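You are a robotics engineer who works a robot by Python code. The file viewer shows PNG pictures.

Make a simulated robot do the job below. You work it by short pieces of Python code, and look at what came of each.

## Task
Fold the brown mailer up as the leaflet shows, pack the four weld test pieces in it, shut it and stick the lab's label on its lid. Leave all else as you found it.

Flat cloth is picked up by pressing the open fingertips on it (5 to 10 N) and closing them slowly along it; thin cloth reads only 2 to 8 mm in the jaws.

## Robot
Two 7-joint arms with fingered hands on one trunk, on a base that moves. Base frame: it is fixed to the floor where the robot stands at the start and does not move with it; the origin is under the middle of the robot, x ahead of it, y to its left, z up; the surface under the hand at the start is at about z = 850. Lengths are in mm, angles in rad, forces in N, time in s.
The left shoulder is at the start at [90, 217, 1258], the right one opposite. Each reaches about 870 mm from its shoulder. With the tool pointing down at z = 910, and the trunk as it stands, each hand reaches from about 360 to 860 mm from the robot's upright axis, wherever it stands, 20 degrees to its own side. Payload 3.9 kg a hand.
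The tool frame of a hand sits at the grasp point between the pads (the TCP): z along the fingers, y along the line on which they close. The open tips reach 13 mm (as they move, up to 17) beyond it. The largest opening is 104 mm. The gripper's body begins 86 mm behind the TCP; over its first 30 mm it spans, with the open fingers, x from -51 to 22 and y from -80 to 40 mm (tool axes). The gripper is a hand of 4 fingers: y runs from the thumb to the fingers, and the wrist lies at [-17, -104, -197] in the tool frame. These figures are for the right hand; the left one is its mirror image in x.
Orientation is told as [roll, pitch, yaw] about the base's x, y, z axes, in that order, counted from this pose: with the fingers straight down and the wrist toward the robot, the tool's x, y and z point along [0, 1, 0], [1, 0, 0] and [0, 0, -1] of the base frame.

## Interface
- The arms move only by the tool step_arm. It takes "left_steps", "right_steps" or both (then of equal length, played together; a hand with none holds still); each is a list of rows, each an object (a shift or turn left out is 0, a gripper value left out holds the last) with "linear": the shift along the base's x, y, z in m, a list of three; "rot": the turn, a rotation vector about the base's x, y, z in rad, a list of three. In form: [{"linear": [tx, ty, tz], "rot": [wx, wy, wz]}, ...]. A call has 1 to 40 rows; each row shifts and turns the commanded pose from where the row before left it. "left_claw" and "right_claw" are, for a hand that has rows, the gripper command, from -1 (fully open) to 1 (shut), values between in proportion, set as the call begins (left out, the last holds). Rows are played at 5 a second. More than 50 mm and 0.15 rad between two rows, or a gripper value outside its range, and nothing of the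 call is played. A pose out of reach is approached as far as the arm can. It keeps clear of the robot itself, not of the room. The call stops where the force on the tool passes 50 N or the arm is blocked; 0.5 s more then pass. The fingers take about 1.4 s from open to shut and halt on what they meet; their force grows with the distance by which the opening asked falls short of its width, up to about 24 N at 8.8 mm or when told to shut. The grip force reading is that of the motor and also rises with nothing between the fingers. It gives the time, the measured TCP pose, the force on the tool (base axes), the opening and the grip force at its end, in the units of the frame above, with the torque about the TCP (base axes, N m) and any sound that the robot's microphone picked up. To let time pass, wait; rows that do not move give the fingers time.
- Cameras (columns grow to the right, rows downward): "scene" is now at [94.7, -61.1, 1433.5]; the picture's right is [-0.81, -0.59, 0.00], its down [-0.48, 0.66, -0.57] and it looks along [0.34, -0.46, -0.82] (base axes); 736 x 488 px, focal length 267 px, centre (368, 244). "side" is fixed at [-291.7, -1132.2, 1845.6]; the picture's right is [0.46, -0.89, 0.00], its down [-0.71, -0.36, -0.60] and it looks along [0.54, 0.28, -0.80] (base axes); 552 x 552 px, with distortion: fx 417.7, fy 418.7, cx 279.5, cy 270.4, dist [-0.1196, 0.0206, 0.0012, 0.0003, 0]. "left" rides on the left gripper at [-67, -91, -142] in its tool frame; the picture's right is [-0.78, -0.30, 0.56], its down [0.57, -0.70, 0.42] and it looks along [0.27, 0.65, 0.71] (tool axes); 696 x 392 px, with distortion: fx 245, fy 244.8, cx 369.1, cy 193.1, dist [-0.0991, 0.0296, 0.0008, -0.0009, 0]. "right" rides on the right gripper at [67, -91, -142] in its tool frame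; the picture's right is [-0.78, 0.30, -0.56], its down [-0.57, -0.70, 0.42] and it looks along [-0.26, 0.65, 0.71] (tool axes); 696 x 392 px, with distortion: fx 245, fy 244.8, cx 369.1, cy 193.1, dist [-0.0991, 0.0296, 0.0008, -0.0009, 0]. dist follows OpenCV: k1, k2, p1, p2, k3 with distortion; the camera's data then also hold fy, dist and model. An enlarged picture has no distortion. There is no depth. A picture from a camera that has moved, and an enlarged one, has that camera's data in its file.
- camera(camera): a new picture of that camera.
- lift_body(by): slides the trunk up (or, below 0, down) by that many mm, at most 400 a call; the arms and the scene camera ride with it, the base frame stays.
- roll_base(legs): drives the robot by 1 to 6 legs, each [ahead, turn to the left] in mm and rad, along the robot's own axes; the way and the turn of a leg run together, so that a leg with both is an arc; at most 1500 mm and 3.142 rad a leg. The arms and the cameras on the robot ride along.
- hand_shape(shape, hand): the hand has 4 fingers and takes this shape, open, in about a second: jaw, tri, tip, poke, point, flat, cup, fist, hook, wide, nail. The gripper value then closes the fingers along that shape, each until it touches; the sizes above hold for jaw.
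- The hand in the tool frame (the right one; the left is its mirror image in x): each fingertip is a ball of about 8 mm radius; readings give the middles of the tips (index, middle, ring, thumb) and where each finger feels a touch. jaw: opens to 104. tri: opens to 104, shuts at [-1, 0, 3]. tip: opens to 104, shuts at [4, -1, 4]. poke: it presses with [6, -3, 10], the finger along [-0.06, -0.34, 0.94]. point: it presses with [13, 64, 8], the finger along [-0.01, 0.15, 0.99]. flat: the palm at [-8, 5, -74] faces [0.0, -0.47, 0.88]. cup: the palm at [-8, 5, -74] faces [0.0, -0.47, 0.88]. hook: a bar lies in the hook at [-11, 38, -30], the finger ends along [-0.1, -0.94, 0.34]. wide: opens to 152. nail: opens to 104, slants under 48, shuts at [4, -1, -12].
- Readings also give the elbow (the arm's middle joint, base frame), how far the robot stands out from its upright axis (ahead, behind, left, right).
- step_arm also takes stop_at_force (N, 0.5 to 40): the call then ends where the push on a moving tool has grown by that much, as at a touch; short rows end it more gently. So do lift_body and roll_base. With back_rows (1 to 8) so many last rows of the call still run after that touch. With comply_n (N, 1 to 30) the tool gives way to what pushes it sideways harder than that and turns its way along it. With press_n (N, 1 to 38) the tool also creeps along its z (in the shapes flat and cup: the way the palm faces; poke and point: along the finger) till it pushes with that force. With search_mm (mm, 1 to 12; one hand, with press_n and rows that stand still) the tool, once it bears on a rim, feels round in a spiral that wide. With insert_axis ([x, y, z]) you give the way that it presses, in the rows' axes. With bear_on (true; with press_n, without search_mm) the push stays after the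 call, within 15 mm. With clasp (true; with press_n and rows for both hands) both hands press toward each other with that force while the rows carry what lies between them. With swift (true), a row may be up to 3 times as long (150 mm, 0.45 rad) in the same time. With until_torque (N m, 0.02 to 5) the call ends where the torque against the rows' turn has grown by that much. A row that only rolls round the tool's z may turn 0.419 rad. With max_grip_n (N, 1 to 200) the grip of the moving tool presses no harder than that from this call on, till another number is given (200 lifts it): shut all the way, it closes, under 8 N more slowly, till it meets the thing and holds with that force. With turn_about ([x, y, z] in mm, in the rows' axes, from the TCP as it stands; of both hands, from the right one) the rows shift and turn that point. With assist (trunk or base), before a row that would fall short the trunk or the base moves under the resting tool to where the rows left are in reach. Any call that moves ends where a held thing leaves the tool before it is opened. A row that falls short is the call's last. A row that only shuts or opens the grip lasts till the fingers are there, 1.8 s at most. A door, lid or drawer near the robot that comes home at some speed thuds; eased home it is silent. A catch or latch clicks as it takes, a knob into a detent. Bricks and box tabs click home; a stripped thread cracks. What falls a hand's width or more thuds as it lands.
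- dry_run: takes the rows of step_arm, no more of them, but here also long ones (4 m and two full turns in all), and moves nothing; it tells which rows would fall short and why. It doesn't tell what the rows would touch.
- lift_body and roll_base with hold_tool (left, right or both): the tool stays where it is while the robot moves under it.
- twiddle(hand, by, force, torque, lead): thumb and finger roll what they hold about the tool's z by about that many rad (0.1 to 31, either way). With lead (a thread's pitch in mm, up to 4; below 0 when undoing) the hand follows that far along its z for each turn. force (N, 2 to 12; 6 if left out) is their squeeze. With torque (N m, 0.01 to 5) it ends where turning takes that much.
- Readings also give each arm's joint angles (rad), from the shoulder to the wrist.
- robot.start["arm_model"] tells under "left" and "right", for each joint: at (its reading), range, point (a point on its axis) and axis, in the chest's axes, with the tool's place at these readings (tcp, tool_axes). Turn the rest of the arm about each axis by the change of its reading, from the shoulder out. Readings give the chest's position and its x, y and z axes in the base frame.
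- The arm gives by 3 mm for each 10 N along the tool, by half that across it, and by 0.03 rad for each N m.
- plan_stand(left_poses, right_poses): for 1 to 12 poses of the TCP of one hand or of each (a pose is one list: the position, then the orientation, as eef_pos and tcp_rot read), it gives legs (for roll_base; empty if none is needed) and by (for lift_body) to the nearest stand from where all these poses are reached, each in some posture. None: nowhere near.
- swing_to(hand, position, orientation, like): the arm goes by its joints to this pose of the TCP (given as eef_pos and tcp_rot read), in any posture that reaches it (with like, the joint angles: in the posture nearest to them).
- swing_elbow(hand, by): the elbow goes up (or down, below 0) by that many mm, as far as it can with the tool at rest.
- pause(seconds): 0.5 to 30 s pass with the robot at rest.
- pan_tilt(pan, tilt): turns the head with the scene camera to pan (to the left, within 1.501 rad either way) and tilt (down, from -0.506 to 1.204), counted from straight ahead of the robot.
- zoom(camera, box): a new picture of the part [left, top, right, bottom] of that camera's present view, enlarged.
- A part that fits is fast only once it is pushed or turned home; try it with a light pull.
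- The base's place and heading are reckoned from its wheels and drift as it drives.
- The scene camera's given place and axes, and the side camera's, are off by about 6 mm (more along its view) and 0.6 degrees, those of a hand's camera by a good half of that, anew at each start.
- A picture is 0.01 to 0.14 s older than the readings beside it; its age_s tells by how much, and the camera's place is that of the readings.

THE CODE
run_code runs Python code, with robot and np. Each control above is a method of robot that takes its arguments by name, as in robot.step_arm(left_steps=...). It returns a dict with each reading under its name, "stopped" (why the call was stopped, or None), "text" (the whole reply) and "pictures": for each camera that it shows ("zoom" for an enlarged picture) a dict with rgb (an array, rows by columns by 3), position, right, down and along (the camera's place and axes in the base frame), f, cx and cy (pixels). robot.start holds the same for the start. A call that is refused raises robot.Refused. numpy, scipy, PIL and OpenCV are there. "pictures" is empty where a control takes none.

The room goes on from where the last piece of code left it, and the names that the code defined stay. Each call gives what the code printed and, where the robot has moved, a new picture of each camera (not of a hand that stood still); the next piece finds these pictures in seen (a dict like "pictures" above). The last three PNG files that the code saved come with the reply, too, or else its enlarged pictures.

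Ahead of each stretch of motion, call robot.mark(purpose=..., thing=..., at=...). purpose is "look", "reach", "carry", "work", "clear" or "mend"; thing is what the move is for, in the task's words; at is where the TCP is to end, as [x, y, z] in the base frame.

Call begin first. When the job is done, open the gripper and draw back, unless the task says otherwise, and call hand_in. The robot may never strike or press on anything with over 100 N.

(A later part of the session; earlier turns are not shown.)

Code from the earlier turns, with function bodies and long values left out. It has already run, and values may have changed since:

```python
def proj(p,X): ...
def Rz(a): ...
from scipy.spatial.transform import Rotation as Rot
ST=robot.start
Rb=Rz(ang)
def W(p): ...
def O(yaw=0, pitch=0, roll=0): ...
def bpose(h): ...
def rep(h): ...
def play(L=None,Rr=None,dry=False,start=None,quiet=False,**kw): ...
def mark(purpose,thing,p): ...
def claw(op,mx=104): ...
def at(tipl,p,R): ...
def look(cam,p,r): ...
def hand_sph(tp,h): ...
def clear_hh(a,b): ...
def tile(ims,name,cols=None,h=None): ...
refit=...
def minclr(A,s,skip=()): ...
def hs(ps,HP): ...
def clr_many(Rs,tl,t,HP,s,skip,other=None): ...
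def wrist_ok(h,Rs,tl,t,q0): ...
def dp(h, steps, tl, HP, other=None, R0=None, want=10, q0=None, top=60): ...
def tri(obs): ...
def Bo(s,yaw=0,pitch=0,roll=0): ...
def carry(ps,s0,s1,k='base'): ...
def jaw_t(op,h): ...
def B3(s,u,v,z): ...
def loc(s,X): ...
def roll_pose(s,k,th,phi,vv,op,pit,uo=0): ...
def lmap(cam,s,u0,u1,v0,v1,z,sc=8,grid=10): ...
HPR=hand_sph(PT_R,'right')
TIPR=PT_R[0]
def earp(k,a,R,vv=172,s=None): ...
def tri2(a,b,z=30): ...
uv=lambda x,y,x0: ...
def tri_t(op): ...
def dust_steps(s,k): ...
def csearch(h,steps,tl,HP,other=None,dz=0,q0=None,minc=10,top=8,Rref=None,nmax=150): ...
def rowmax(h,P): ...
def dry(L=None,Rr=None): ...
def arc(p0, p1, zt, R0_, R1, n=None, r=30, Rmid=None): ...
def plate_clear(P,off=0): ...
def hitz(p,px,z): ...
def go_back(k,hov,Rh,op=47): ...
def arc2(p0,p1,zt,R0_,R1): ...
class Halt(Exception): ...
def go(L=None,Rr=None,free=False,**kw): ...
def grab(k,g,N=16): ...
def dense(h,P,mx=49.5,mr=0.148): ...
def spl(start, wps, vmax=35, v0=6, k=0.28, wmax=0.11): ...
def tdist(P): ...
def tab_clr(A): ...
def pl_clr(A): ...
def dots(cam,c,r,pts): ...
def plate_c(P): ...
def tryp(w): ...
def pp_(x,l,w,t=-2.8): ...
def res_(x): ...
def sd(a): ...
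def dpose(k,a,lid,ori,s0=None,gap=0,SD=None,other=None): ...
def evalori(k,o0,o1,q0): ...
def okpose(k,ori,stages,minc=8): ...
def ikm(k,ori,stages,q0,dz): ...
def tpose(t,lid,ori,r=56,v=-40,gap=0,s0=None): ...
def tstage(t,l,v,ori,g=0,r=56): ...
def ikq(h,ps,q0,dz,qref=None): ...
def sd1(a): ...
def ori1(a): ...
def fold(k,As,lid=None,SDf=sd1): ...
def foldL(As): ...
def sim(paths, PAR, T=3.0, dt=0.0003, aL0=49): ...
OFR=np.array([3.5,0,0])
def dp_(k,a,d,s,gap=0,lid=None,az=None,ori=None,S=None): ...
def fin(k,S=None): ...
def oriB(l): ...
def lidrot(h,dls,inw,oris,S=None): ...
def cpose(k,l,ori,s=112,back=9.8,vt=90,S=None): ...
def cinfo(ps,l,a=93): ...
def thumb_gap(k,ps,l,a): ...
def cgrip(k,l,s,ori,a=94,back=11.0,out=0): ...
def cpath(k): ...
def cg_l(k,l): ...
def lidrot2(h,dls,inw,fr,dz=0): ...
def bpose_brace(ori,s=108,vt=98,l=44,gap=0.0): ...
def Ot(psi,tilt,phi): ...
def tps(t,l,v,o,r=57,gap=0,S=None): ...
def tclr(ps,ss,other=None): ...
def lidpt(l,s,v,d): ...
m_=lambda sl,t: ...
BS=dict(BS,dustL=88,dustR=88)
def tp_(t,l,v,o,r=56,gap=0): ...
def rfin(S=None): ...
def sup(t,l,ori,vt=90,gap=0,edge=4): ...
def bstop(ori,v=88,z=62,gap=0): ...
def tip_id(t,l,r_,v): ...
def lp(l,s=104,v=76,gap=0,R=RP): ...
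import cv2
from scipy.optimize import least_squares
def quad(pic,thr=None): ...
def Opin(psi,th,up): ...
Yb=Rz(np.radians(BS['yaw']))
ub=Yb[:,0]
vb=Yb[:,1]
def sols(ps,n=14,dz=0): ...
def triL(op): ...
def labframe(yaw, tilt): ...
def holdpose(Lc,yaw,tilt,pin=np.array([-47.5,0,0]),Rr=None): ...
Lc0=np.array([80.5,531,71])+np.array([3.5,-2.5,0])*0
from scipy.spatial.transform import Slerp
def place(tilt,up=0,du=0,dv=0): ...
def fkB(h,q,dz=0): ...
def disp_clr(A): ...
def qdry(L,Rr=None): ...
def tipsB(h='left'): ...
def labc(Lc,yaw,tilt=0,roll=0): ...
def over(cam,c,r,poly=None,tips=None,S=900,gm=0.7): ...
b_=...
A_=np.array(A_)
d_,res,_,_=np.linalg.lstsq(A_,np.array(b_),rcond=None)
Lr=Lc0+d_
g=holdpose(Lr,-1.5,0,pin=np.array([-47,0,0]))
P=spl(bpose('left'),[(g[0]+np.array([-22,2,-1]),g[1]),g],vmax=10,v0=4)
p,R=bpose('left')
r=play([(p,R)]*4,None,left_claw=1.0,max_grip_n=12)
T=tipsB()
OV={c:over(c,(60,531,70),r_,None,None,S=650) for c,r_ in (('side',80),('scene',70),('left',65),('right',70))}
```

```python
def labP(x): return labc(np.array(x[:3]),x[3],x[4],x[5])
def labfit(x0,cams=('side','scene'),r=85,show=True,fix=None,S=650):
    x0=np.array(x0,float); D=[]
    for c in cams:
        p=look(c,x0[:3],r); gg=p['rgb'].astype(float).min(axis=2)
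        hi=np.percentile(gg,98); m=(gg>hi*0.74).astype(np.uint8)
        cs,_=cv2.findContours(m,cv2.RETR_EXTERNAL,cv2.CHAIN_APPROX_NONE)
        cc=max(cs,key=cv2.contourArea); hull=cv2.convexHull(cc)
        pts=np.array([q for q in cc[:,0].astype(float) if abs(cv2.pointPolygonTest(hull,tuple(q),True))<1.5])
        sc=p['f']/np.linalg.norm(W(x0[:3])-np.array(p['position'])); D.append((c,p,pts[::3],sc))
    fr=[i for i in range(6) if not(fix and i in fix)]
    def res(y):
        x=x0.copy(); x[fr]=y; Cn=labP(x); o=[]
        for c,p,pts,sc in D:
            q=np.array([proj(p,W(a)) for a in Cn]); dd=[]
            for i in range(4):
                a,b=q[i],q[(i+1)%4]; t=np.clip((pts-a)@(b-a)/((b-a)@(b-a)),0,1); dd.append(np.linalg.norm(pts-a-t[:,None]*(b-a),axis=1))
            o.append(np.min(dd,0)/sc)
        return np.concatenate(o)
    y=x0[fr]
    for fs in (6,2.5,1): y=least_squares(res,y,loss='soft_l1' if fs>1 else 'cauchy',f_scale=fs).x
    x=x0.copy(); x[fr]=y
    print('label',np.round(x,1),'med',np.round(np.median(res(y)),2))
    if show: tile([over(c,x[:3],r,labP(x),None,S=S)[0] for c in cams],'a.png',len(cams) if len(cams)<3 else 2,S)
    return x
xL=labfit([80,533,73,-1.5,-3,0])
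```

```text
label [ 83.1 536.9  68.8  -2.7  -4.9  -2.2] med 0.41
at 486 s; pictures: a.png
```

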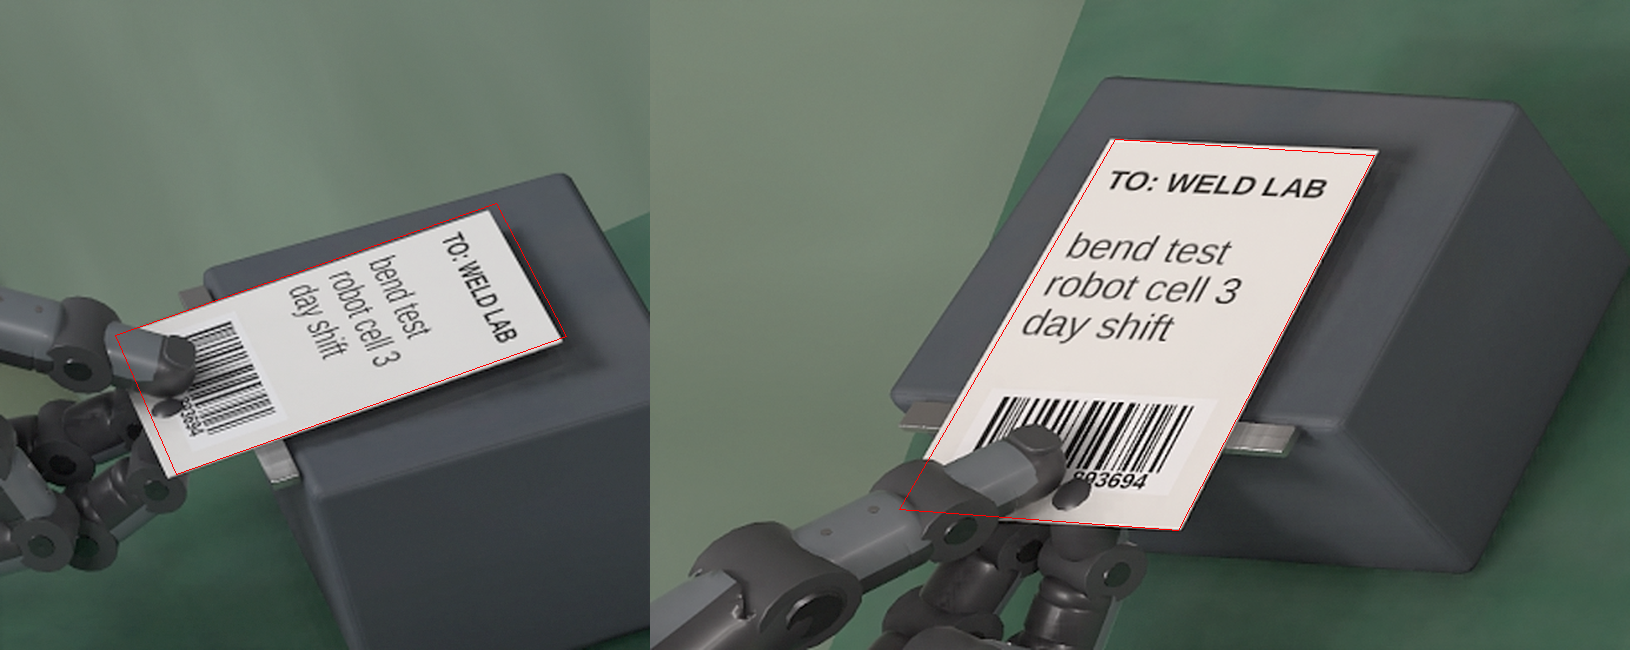

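```python
pg,Rg_=bpose('left')
def Flab(x): return labframe(x[3],x[4])@Rot.from_euler('x',x[5],degrees=True).as_matrix()
F0=Flab(xL); RT=F0.T@Rg_            # tool axes in label axes
PINL=np.array([0,-1.2,3.4]); pinlab=np.array([-46.5,0,0])
HTS=hand_sph(np.array(ST['left_fingertips']),'left')
def hp(Lc,yaw,tilt,roll=0):
    F=Flab([0,0,0,yaw,tilt,roll]); return at(PINL,Lc+F@pinlab,F@RT)
def place(tilt,up=0,du=0,dv=0,off=np.zeros(3)):
    F=labframe(BS['yaw'],tilt); far=B3(BS,57+du,-20+dv,79.8+up)+off; return hp(far-F@np.array([57,0,0]),BS['yaw'],tilt)
for t in (15,17,19,21): print(t,np.round(loc(BS,place(t)[0])),minclr(hs(place(t),HTS),BS),minclr(hs(place(t),hand_sph(triL(10),'left')),BS))
OFL=3.5*ub-3*vb
hovL=place(18,24,off=OFL)
WL=[(pg+np.array([-6,-3,24]),Rg_),(pg+np.array([-12,-60,62]),hp(Lc0,-1,0)[1]),(np.array([15,330,160]),hp(Lc0,3,8)[1]),(np.array([-15,120,162]),place(15)[1]),hovL]
PL=spl((pg,Rg_),WL,vmax=34,v0=5)
pr,Rr0=bpose('right'); print('tip now',loc(BS,pr+Rr0@TIPR))
RW=Yb@O(58,-12,-8)
SR=Slerp([0,1],Rot.from_matrix([Rr0,RW]))
hovR=at(TIPR,B3(BS,36,-88,128),RW)
PR=spl((pr,Rr0),[at(TIPR,B3(BS,-95,15,135),m_(SR,0.15)),at(TIPR,B3(BS,-40,-50,150),m_(SR,0.6)),hovR],vmax=20,wmax=0.08)
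print(len(PL),len(PR))
PRp=PR+[PR[-1]]*(len(PL)-len(PR))
print([round(float(np.ravel(clear_hh(hs(a,HTS),hs(b,HPR)))[0])) if False else clear_hh(hs(a,HTS),hs(b,HPR)) for a,b in list(zip(PL,PRp))[-9::2]])
print([minclr(hs(b,HPR),BS) for b in PR[::2]])
pinR=at(TIPR,B3(BS,42,-20,94),RW)
print(clear_hh(hs(place(18),HTS),hs(pinR,HPR)))
print(qdry(PL+[place(18)]*1,PRp+[pinR]))
```

```text
15 [-46. -19. 107.] (0.8, 'front-idx') (-5.4, 'front-idx')
17 [-45. -19. 110.] (5.3, 'front-idx') (-0.7, 'front-idx')
19 [-44. -19. 114.] (9.9, 'front-idx') (3.9, 'front-idx')
21 [-43. -19. 117.] (14.6, 'front-idx') (8.5, 'front-idx')
tip now [-98.62148032  46.48189569 103.7195364 ]
27 15
[(np.float64(170.1), 'midtip', 'idx'), (np.float64(120.6), 'midtip', 'idx'), (np.float64(95.2), 'midtip', 'idx'), (np.float64(83.7), 'midtip', 'idx'), (np.float64(78.6), 'midtip', 'idx')]
[(27.8, 'front-idxtip'), (42.1, 'front-idxtip'), (51.9, 'front-idxtip'), (58.8, 'front-idxtip'), (65.6, 'lid-idxtip'), (58.6, 'lid-idxtip'), (48.3, 'lid-idxtip'), (40.9, 'lid-idxtip')]
(np.float64(44.8), 'thtip', 'thtip')
(True, "['every row is in reach']\n")
at 486 s; pictures: scene, side
```

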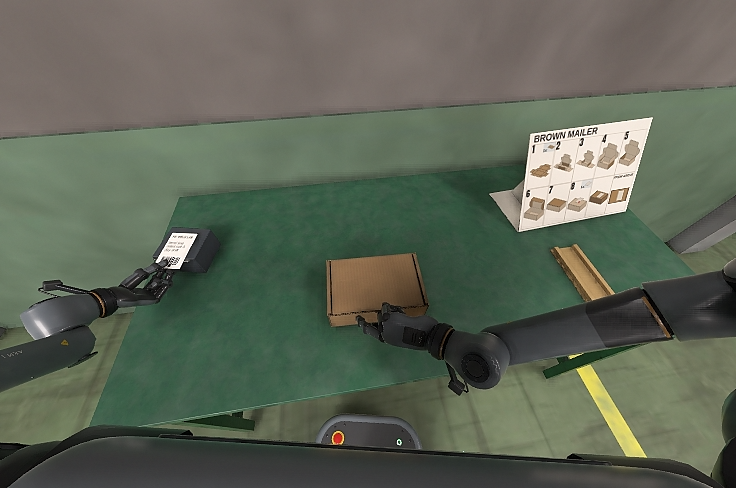

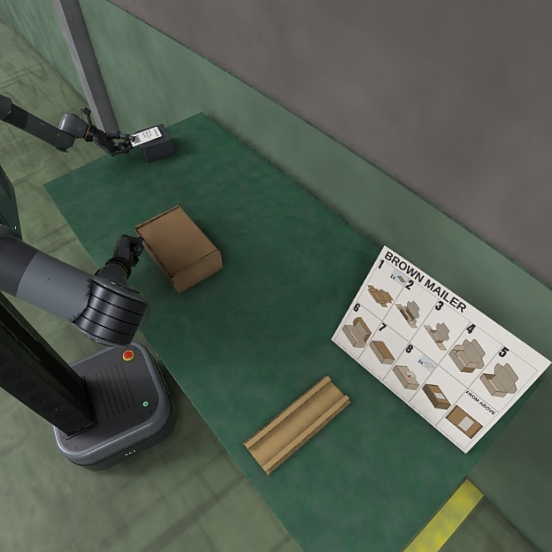

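```python
mark('carry','label',hovL[0])
r=play(PL,PR); print(r['stopped'],ST.get('left_touch'))
p,R=bpose('left'); F=R@RT.T; Lc=p+R@PINL-F@pinlab-OFL
e=Rot.from_matrix(F).as_euler('ZYX',degrees=True); print('pred',np.round(Lc,1),np.round(e,1))
xL=labfit([*Lc,*e])
```

```text
> left_touch: [[-7.5, -0.4, 3.4], [11.5, -0.3, 2.0], -, [0.1, -1.1, 2.7]]
left t=493 pos [-31.8 -58.4 138.1] ypr [-176.8   67.3   12.9] F [-0.1  0.1 -0.3] T [-0.02  0.02 -0.01] open 0.0 grip 12.0 q [ 0.19  0.36 -1.16  2.14 -0.14 -1.55 -2.02]
right t=493 pos [  43.2 -174.1  116.8] ypr [ 67.2 -11.6  -8.2] F [-0.4  0.7 -1. ] T [-0.01  0.04  0.01] open 96.1 grip 0.1 q [ 0.51  1.24 -1.01  1.77 -1.23  0.42  2.03]
None [[-7.5, -0.4, 3.4], [11.5, -0.3, 2.0], None, [0.1, -1.1, 2.7]]
pred [ 11.5 -49.5 123.5] [ 9.2 18.  -0.1]
label [ 11.4 -53.7 124.7  10.4  19.4  -1.6] med 0.19
at 493 s; pictures: scene, right, left, side, a.png
```

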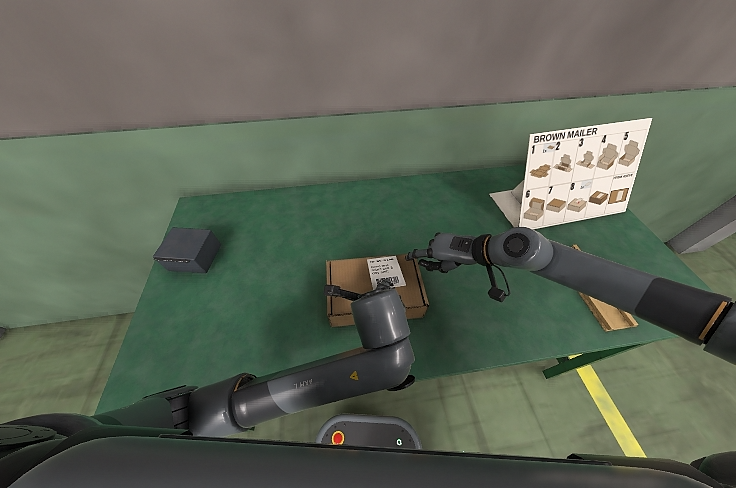

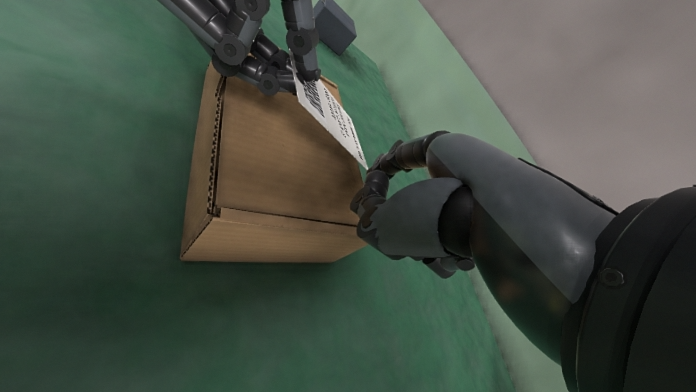

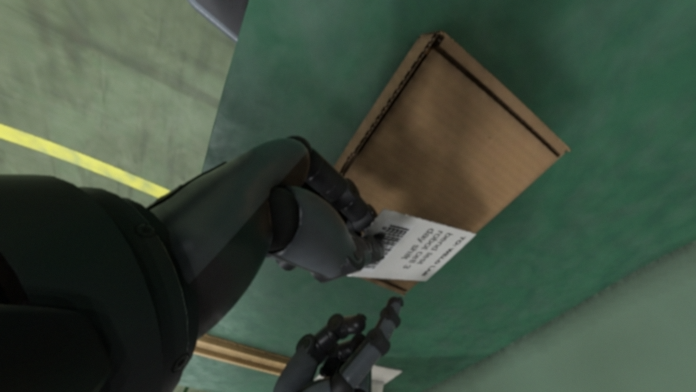

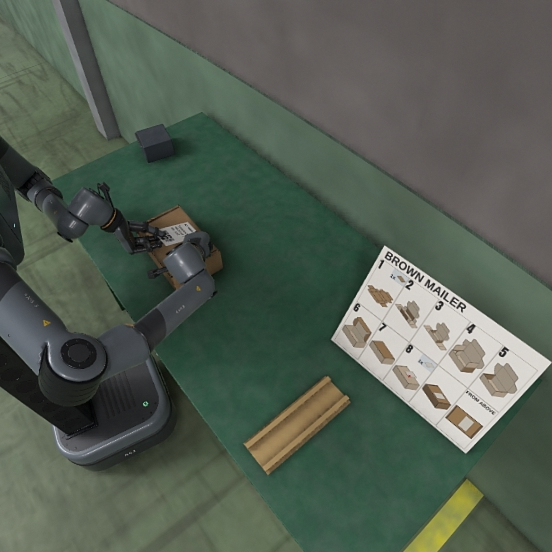

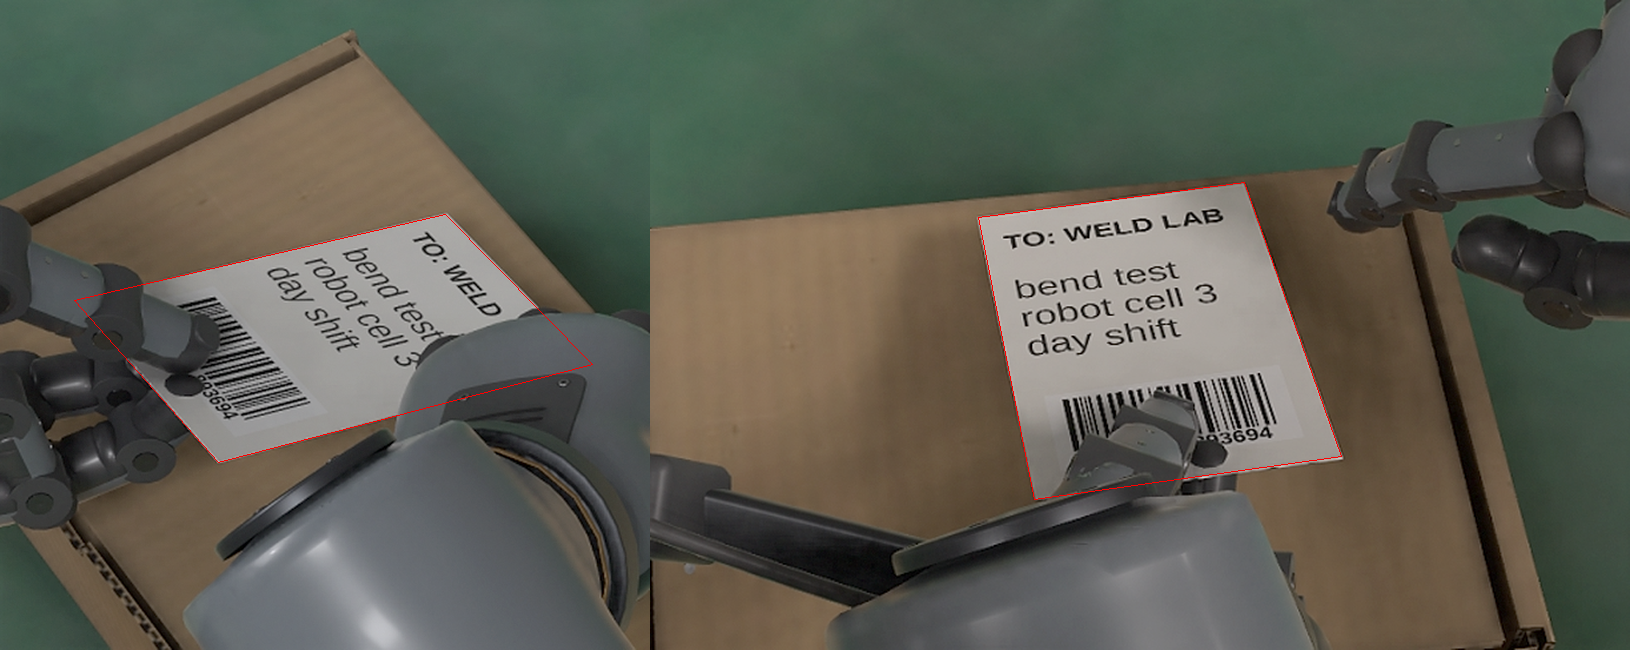

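```python
print(refit(['u','v','yaw'],r=190,show=False))
Yb=Rz(np.radians(BS['yaw'])); ub=Yb[:,0]; vb=Yb[:,1]
p,R=bpose('left'); Fm=Flab(xL); far_m=xL[:3]+Fm@np.array([57,0,0]); print('far now',np.round(loc(BS,far_m),1))
Fd=labframe(BS['yaw'],19.5); far_d=B3(BS,57.5,-19.5,79.6)
dR=Fd@Fm.T; tgtL=(far_d+dR@(p-far_m),dR@R); print(np.round(tgtL[0]-p,1),minclr(hs((tgtL[0]-OFL,tgtL[1]),HTS),BS))
PLd=spl((p,R),[(tgtL[0]+np.array([0,0,13]),tgtL[1]),tgtL],vmax=6,v0=2.5)
abv=at(TIPR,B3(BS,43,-20,116)+OFR,RW)
PRd=spl(bpose('right'),[at(TIPR,B3(BS,40,-55,127)+OFR,RW),abv],vmax=14,v0=4)
print(len(PLd),len(PRd))
ok,t_=qdry(PLd,PRd); print(ok,t_)
if ok:
    mark('carry','label',tgtL[0])
    r=play(PLd,PRd); print(r['stopped'])
    xL=labfit([*(far_d-Fd@np.array([57,0,0])),BS['yaw'],19.5,0],show=False)
    print('corners',np.round([loc(BS,c) for c in labP(xL)],1))
    TR_=tipsB('right')[[0]]
    tile([over(c,xL[:3],r_,labP(xL),TR_,S=650)[0] for c,r_ in (('side',85),('scene',85),('left',80),('right',80))],'a.png',2,650)
```

```text
{'u': 6.1, 'v': -29.3, 'yaw': 9.2} n 849 med 0.5
None
far now [ 55.1 -23.8 105.8]
[  1.5   6.8 -25.9] (8.2, 'front-idx')
7 9
True ['every row is in reach']

  > left_touch: [[-7.2, 0.3, 2.4], [10.8, -0.9, 2.6], -, [0.2, -0.5, 3.0]]
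left t=495 pos [-28.1 -51.7 111.9] ypr [178.4  67.    9.7] F [-0.6  0.5 -0.6] T [ 0.01 -0.    0.03] open 0.0 grip 12.0 q [ 0.18  0.4  -1.17  2.1  -0.12 -1.48 -2.03]
right t=495 pos [  44.6 -103.5  106.5] ypr [ 67.1 -12.1  -8. ] F [0.4 1.1 0.9] T [-0.01  0.02 -0.03] open 96.1 grip 0.1 q [ 0.7   1.11 -1.18  1.75 -1.51  0.35  2.38]
None
label [ 23.  -46.7  82.1   9.9  16.2  -0. ] med 0.17
corners [[-41.3  17.5  98. ]
 [-40.4 -58.5  98.1]
 [ 69.1 -57.2  66.2]
 [ 68.1  18.8  66.2]]
at 495 s; pictures: scene, right, left, side, a.png
```

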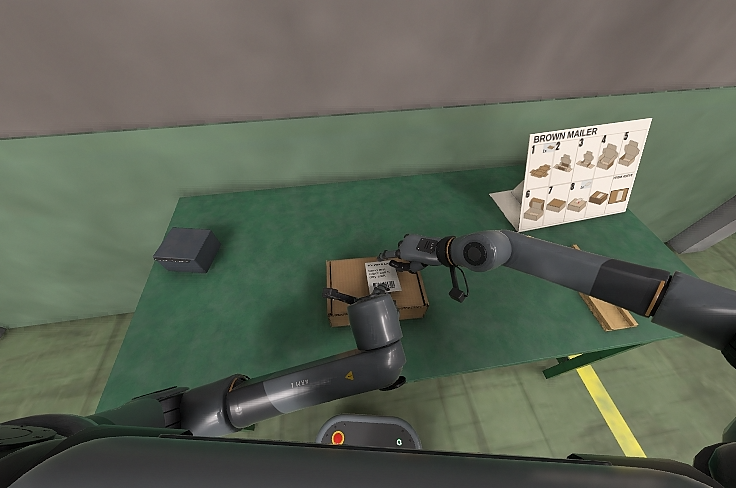

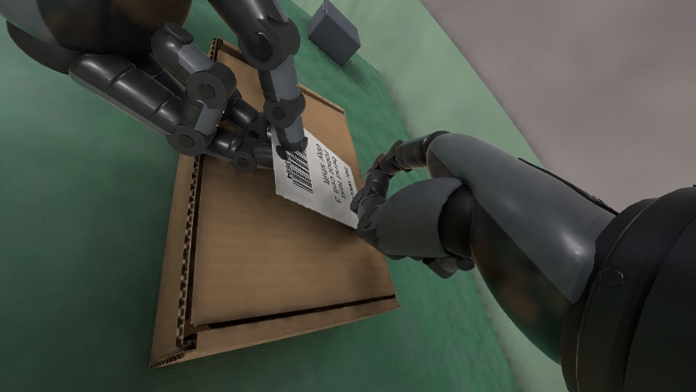

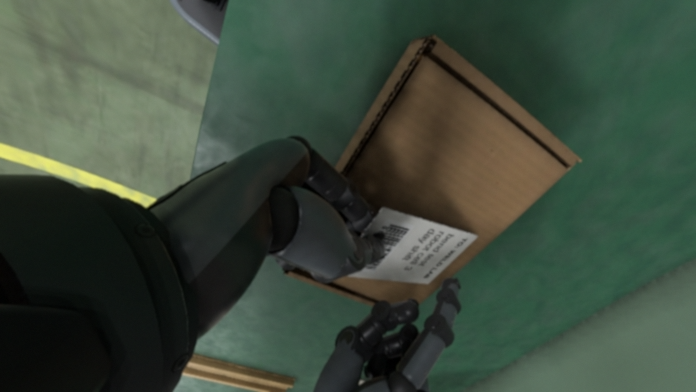

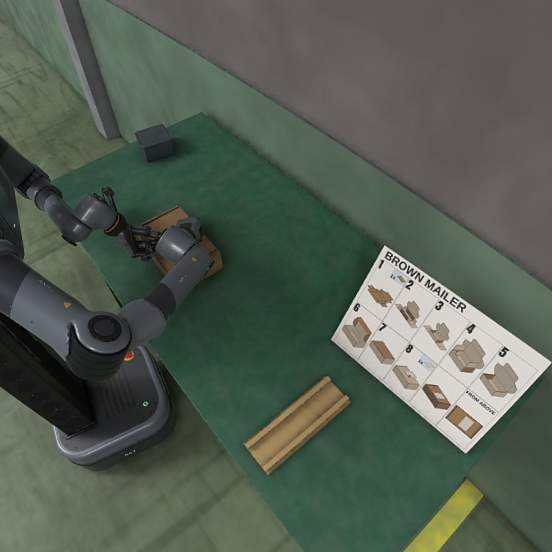

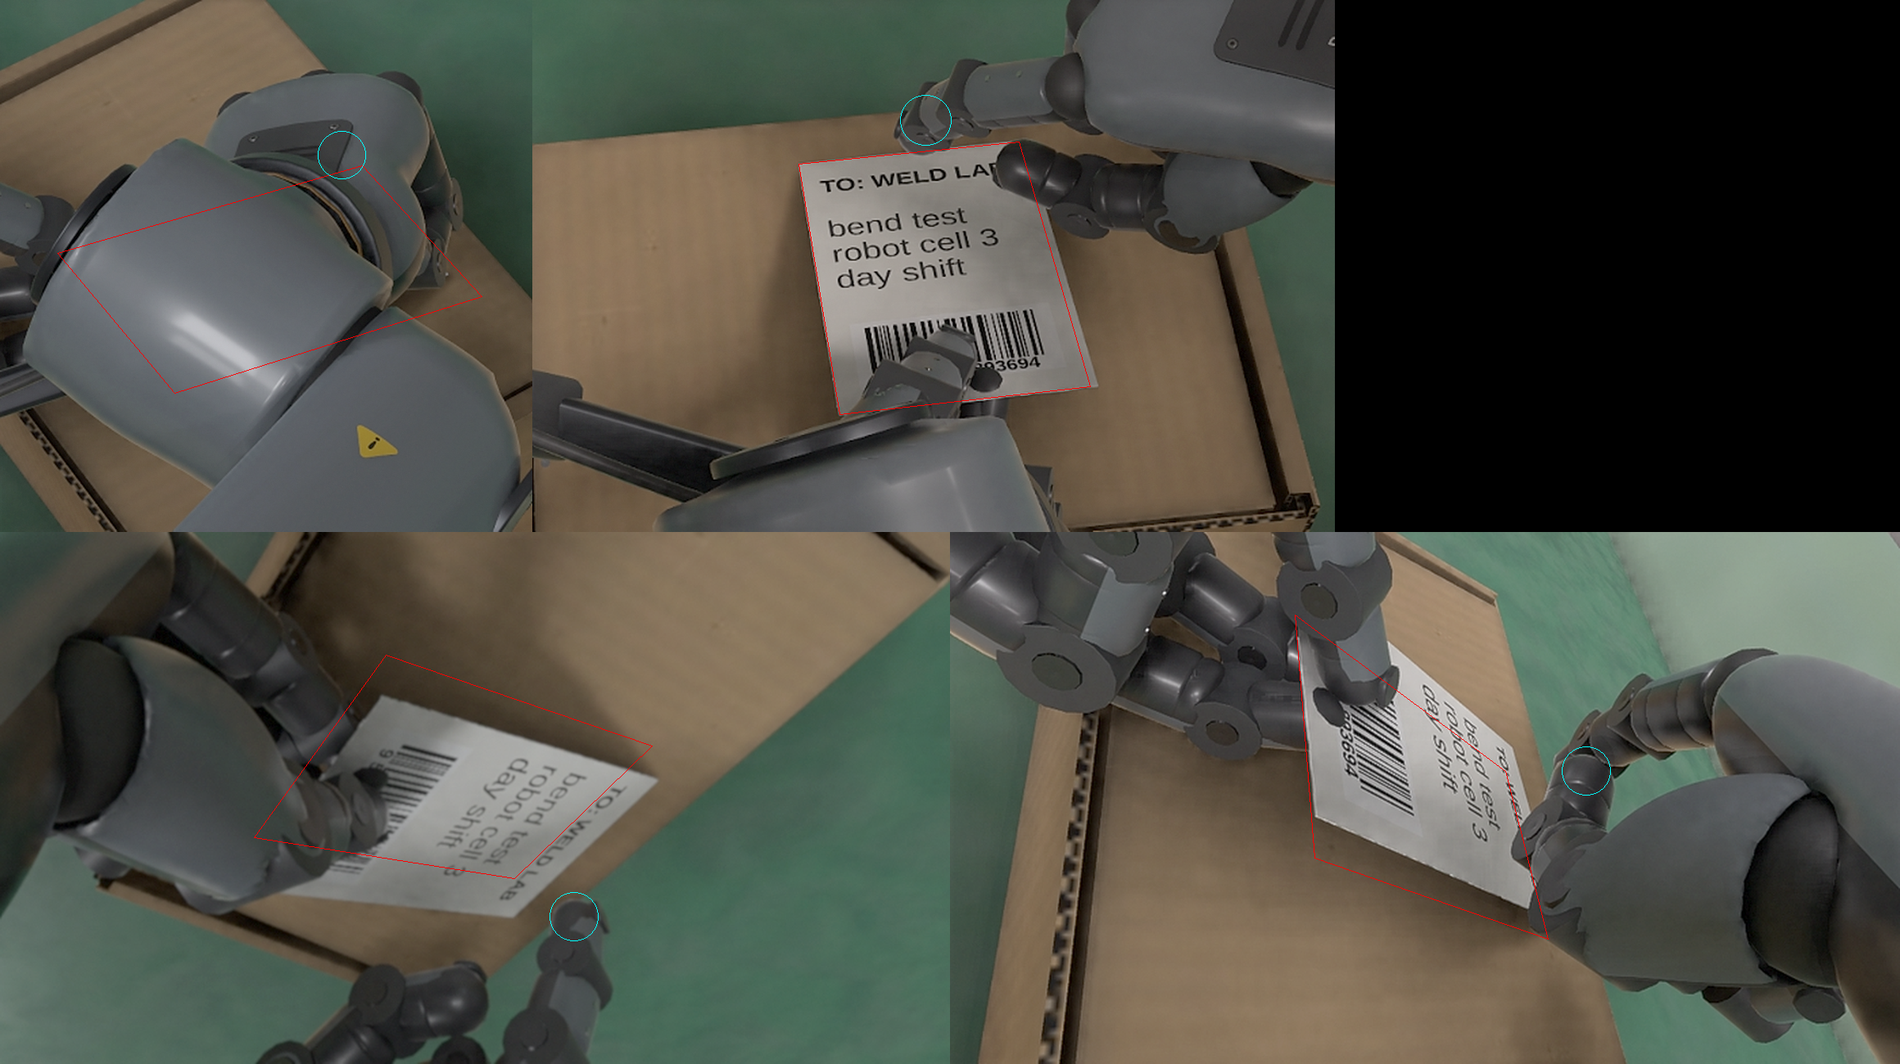

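```python
pin_=lambda u,v,z: at(TIPR,B3(BS,u,v,z)+OFR,RW)
P=[pin_(44,-20,z) for z in (110,104,99,96,94,92.5,91,89.5,88,86.5,85,83.5)]
mark('work','label',P[-1][0])
r=play(None,P,stop_at_force=2.5); print(r['stopped'],ST.get('right_touch'),ST.get('left_touch'))
print('tip',np.round(loc(BS,tipsB('right')[0]-OFR),1))
xP=np.r_[far_d-Fd@np.array([57,0,0]),BS['yaw'],19.5,0]
tile([over(c,xP[:3],r_,labP(xP),tipsB('right')[[0]],S=650)[0] for c,r_ in (('scene',85),('left',80),('right',80))],'a.png',2,650)
```

```text
STOPPED: stopped in row 10 (right hand): the force on the tool changed by as much as was asked; the commanded pose now lies on the row's line, as far along as the tool got
  > left_touch: [[-7.0, 0.3, 2.9], [10.7, -0.7, 2.6], -, [-0.4, -0.6, 2.9]]
  > right_touch: [[15.0, 60.4, 5.0], -, -, -]
right t=498 pos [  43.3 -104.7   81. ] ypr [ 67.  -12.4  -8. ] F [0.4 0.  1.7] T [ 0.15 -0.03 -0.01] open 0.1 grip 0.1 q [ 0.64  1.06 -1.18  1.69 -1.47  0.32  2.28]
stopped in row 10 (right hand): the force on the tool changed by as much as was asked; the commanded pose now lies on the row's line, as far along as the tool got [[15.0, 60.4, 5.0], None, None, None] [[-7.0, 0.3, 2.9], [10.7, -0.7, 2.6], None, [-0.4, -0.6, 2.9]]
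tip [ 43.1 -20.2  92.8]
at 498 s; pictures: scene, right, side, a.png
```

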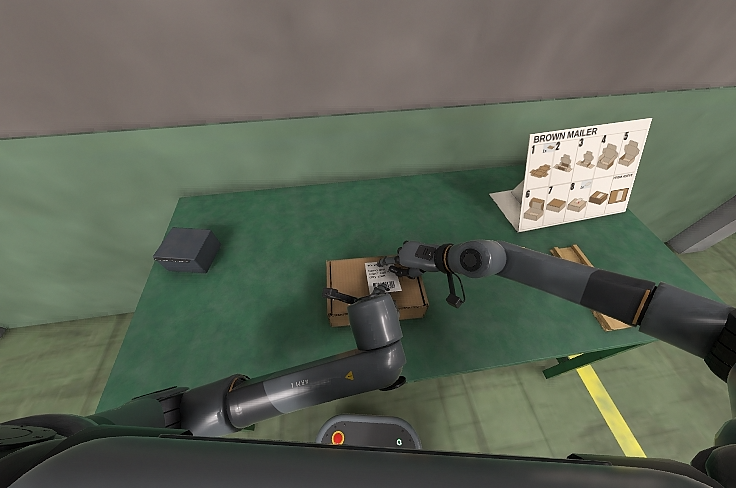

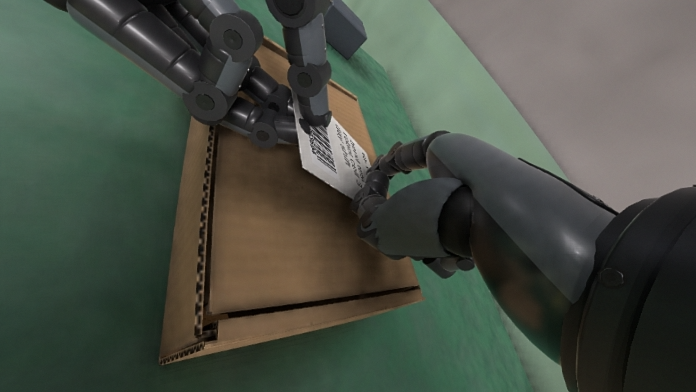

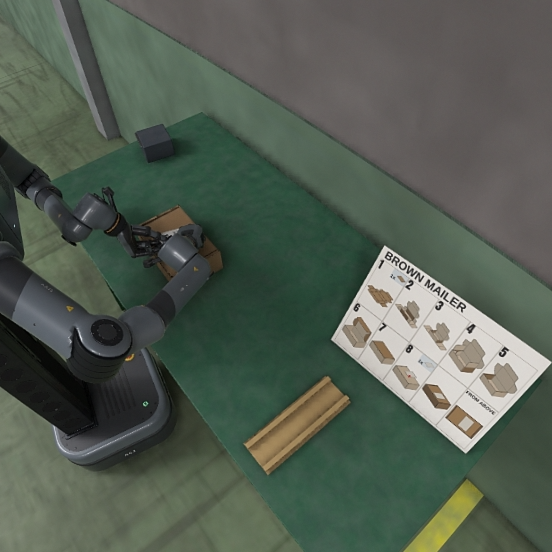

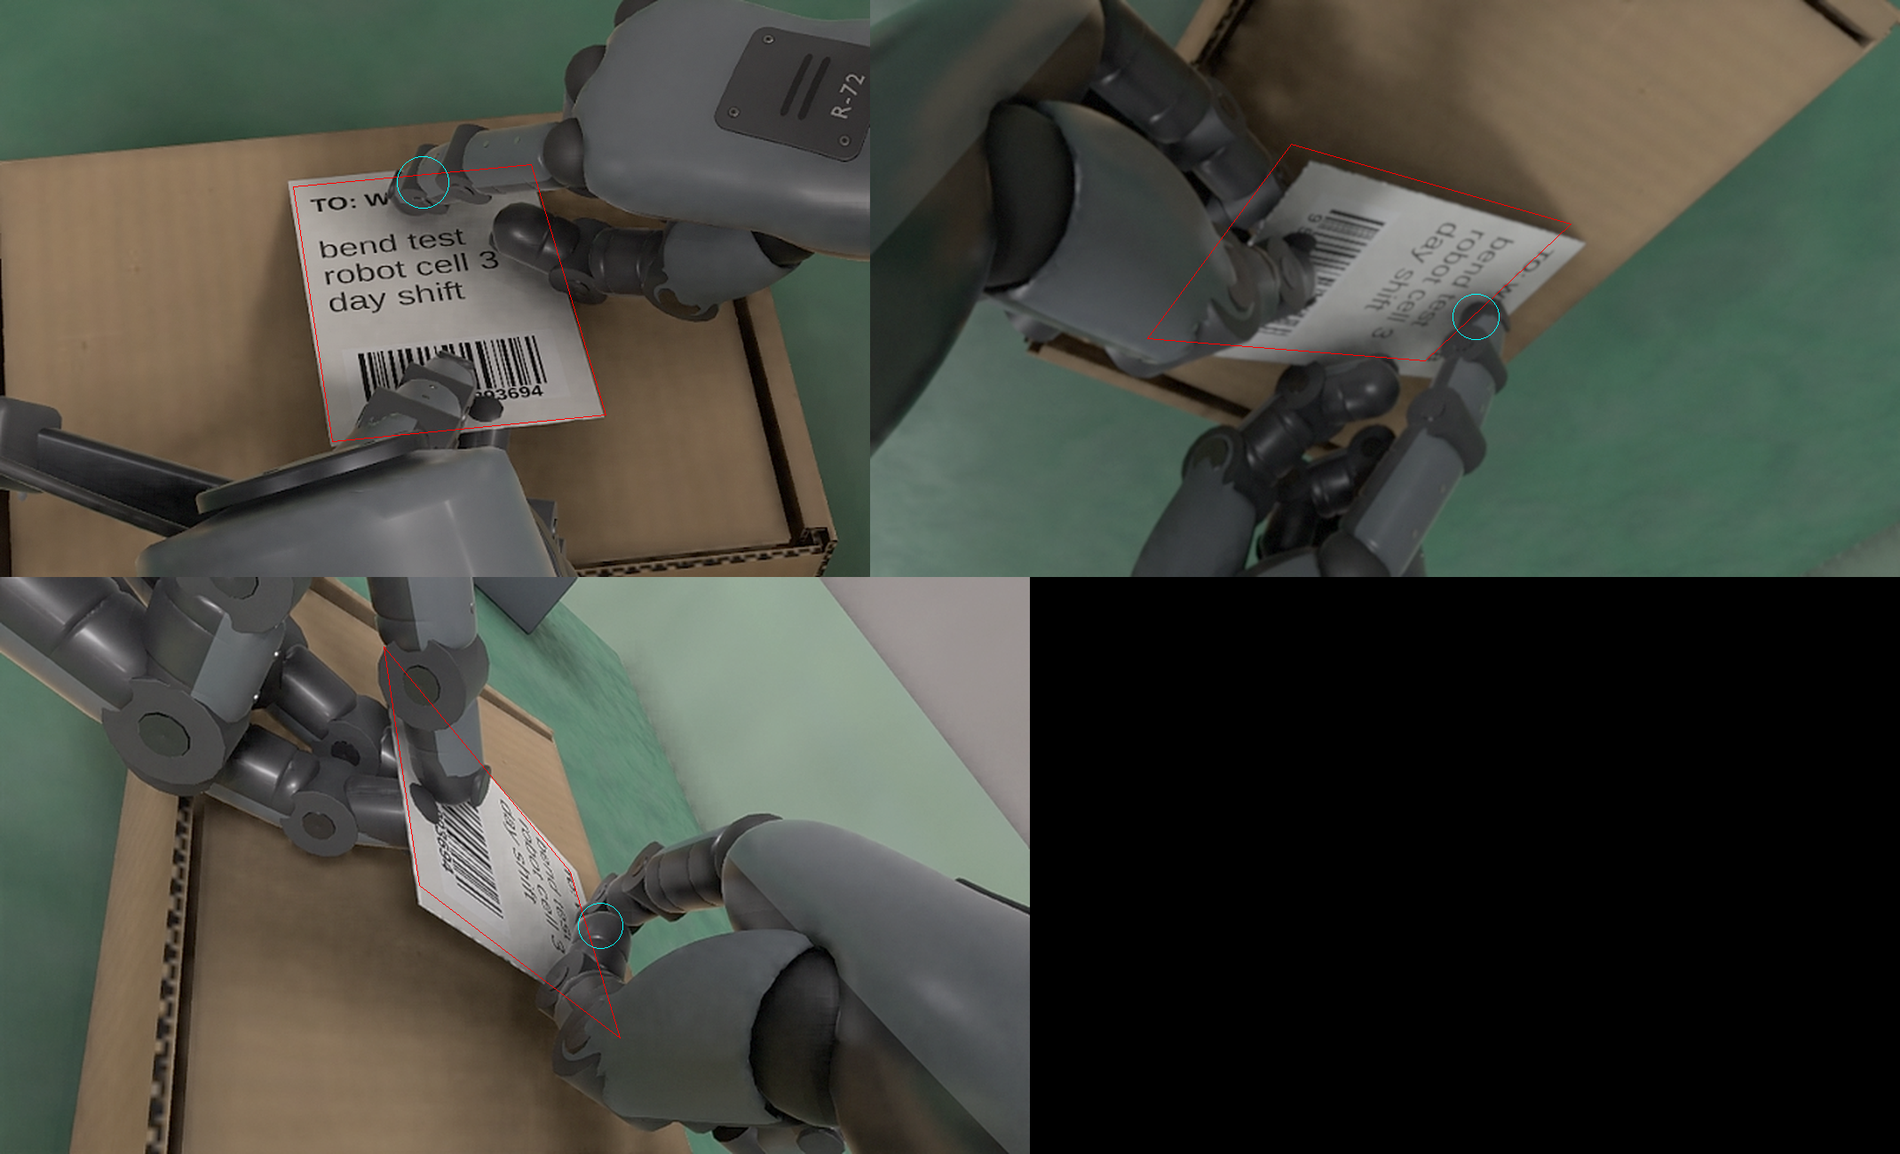

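```python
pr,Rr_=bpose('right')
r=play(None,[(pr,Rr_)]*3,press_n=3,bear_on=True,insert_axis=[0,0,-1]); print(r['stopped']); print([l for l in r['text'].split('\n') if not l.startswith(('left_','right_'))][:4])
p,R=bpose('left')
mark('clear','label',p-42*ub)
r=play([(p+np.array([0,0,1.5]),R),(p+np.array([0,0,2.5]),R),(p+np.array([0,0,2.5]),R)],None,left_claw=claw(9)); print(r['stopped'],ST.get('left_touch'),ST['left_fingertips'],ST.get('right_touch'))
tile([over(c,xP[:3],r_,labP(xP),None,S=650)[0] for c,r_ in (('scene',85),('right',80))],'a.png',2,650)
```

```text
> left_touch: [[-7.1, 0.3, 3.0], [10.5, -0.9, 2.9], -, [0.1, -0.8, 2.6]]
  > right_touch: [[15.4, 60.9, 5.3], -, -, [23.4, 12.2, -20.8]]
right t=499 pos [  44.1 -105.    80.2] ypr [ 67.  -12.4  -8. ] F [-0.1 -0.4  2.3] T [ 0.16 -0.04 -0.03] open 95.9 grip 0.1 q [ 0.64  1.06 -1.18  1.69 -1.47  0.32  2.28]
None
['clock: 498.9', "right joints allow a turn about the tool's z of: [0.0, -4.189]", 'trunk travel left (down, up): [-790.0, 150.0]', 'robot x, y, heading: [-94.1, -219.0, -0.589]']
  > left_touch: [-, [10.6, 5.3, 2.9], -, -]
  > right_touch: [[14.8, 60.6, 4.6], -, -, -]
left t=500 pos [-27.7 -52.7 114.3] ypr [178.4  66.9   9.9] F [ 0.6 -0.8  0.2] T [-0.02  0.01 -0.02] open 8.5 grip 0.0 q [ 0.18  0.4  -1.17  2.11 -0.12 -1.49 -2.03]
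None [None, [10.6, 5.3, 2.9], None, None] [[-7.5, 12.6, 3.7], [10.4, 12.0, 4.6], [30.6, -6.3, -61.6], [0.0, -12.4, 2.9]] [[14.8, 60.6, 4.6], None, None, None]
at 500 s; pictures: scene, left, side, a.png
```

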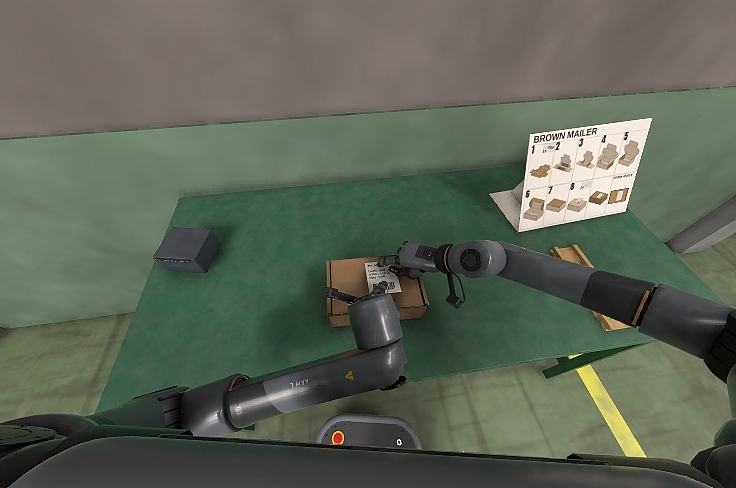

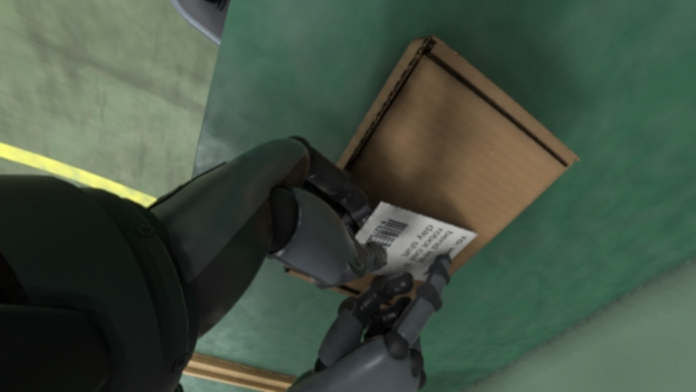

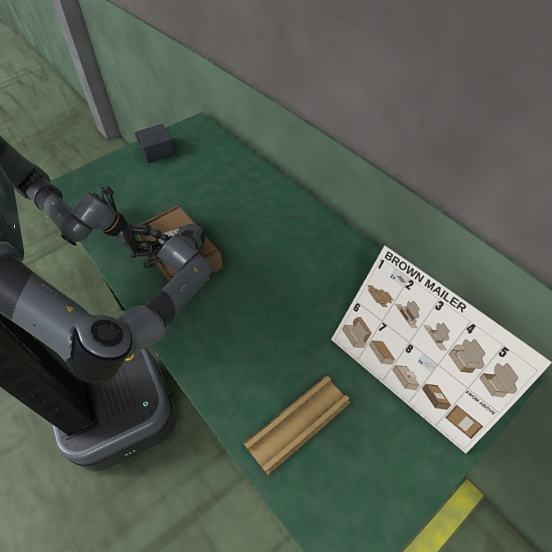

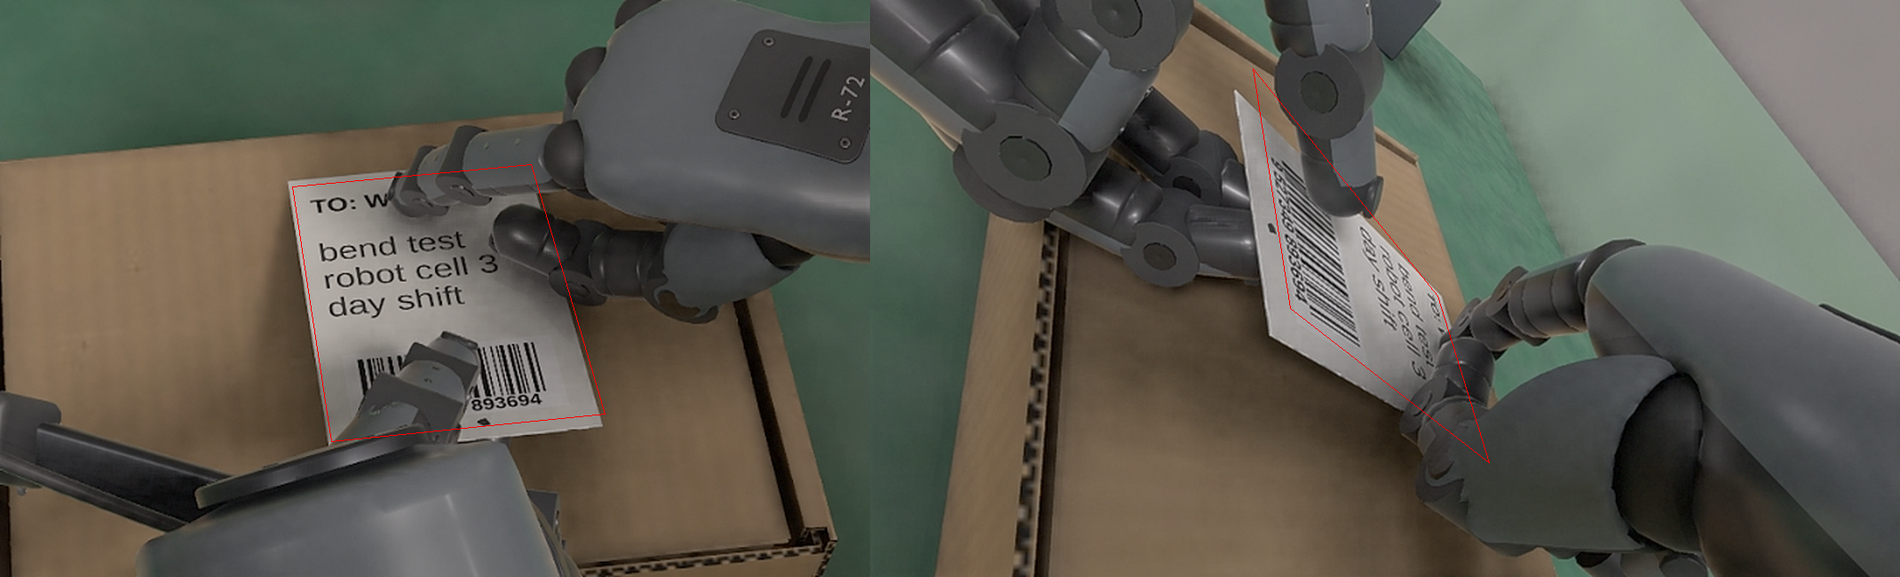

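```python
p,R=bpose('left')
Pa=[(p-d*ub+np.array([0,0,z]),R) for d,z in ((3,0),(7,-0.3),(11,-0.7),(15,-1),(19,-1),(24,-1),(30,0))]
endL=(np.array([-70,190,175.]),Rz(np.radians(-5))@R)
Pb=spl(Pa[-1],[(p-42*ub+np.array([0,16,10]),R),(np.array([-82,60,150.]),R),endL],vmax=32,v0=8)
H9=hand_sph(np.array(ST['left_fingertips']),'left')
print([minclr(hs((a[0]-OFL,a[1]),H9),BS)[0] for a in (Pa+Pb)])
ok,t_=qdry(Pa+Pb); print(ok,t_)
if ok:
    mark('clear','label',endL[0])
    r=play(Pa+Pb,None); print(r['stopped'],ST.get('left_touch'),ST.get('right_touch')); rep('right')
    print('tip',np.round(loc(BS,tipsB('right')[0]-OFR),1))
    xF=np.r_[B3(BS,0.5,-19.5,77.5),BS['yaw'],-2.4,0]
    tile([over(c,xF[:3],r_,labP(xF),None,S=650)[0] for c,r_ in (('scene',85),('right',80),('left',100))],'a.png',2,650)
```

```text
[4.3, 3.7, 3.6, 3.2, 3.4, 3.7, 7.0, 13.5, 19.9, 25.0, 30.5, 35.5, 40.2, 46.3, 59.2, 76.5, 92.0, 99, 99, 99]
False ["left hand would fall short: row 14, 15, 16, 17, 18, 19, 20 (row 14: the arm would meet the robot's body; short by 13.0 mm and 0.0 rad; another posture of the arm reache
at 500 s; pictures: scene, side
```

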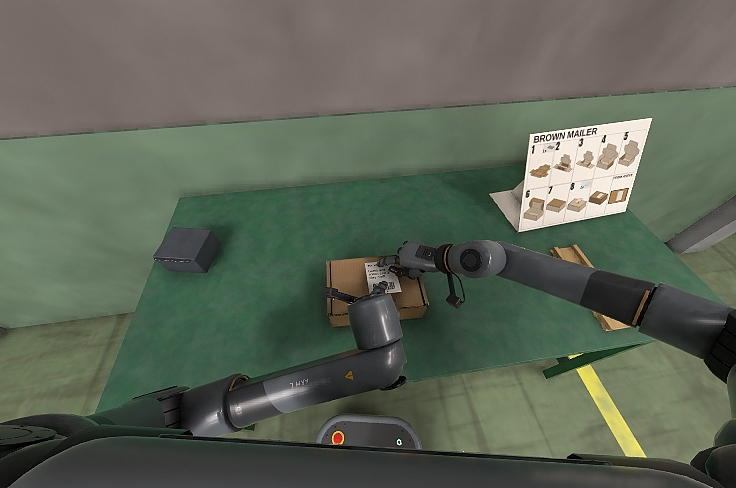

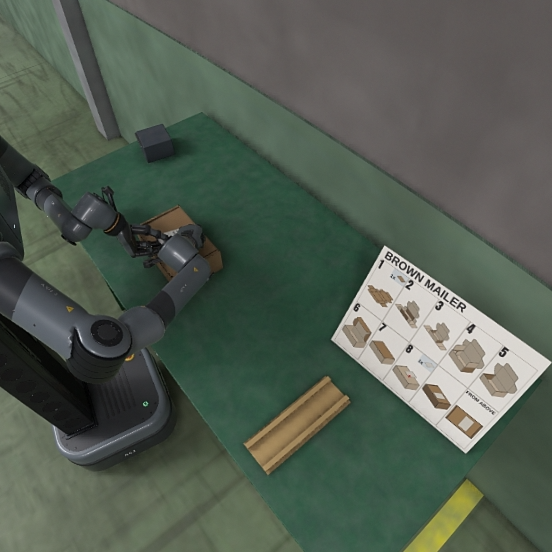

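```python
endL=(np.array([0,210,175.]),Rz(np.radians(-8))@R)
Pb=spl(Pa[-1],[(p-33*ub+np.array([0,14,14]),R),(np.array([-45,40,150.]),R),(np.array([-20,125,165.]),Rz(np.radians(-4))@R),endL],vmax=32,v0=8)
print([minclr(hs((a[0]-OFL,a[1]),H9),BS)[0] for a in (Pa+Pb)])
ok,t_=qdry(Pa+Pb); print(ok,t_)
if ok:
    mark('clear','label',endL[0])
    r=play(Pa+Pb,None); print(r['stopped'],ST.get('left_touch'),ST.get('right_touch')); rep('right')
    print('tip',np.round(loc(BS,tipsB('right')[0]-OFR),1))
    xF=np.r_[B3(BS,0.5,-19.5,77.5),BS['yaw'],-2.4,0]
    tile([over(c,xF[:3],r_,labP(xF),None,S=650)[0] for c,r_ in (('scene',85),('right',80),('left',100))],'a.png',2,650)
```

```text
[4.3, 3.7, 3.6, 3.2, 3.4, 3.7, 7.0, 13.8, 20.3, 24.8, 29.6, 35.0, 40.2, 45.8, 55.0, 70.1, 87.2, 99, 99, 99, 99]
True ['every row is in reach']

  > right_touch: [[13.4, 62.6, 5.3], -, -, -]
left t=505 pos [ -2.5 211.6 175.7] ypr [170.2  66.7   9.9] F [ 0.5 -0.4 -0.5] T [ 0.02  0.02 -0.01] open 11.2 grip 0.1 q [-0.34  0.91 -0.23  2.48  0.59 -1.22 -2.73]
None [None, [10.6, 5.3, 2.9], None, None] [[13.4, 62.6, 5.3], None, None, None]
right t=505 pos [  43.2 -103.2   73.1] ypr [ 66.9 -12.6  -7.9] F [-0.4  0.4  3.4] T [ 0.18 -0.05 -0.02] open 95.8 grip 0.0 q [ 0.63  1.04 -1.18  1.67 -1.46  0.32  2.25]
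tip [ 43.4 -18.8  85.2]
at 505 s; pictures: scene, right, left, side, a.png
```

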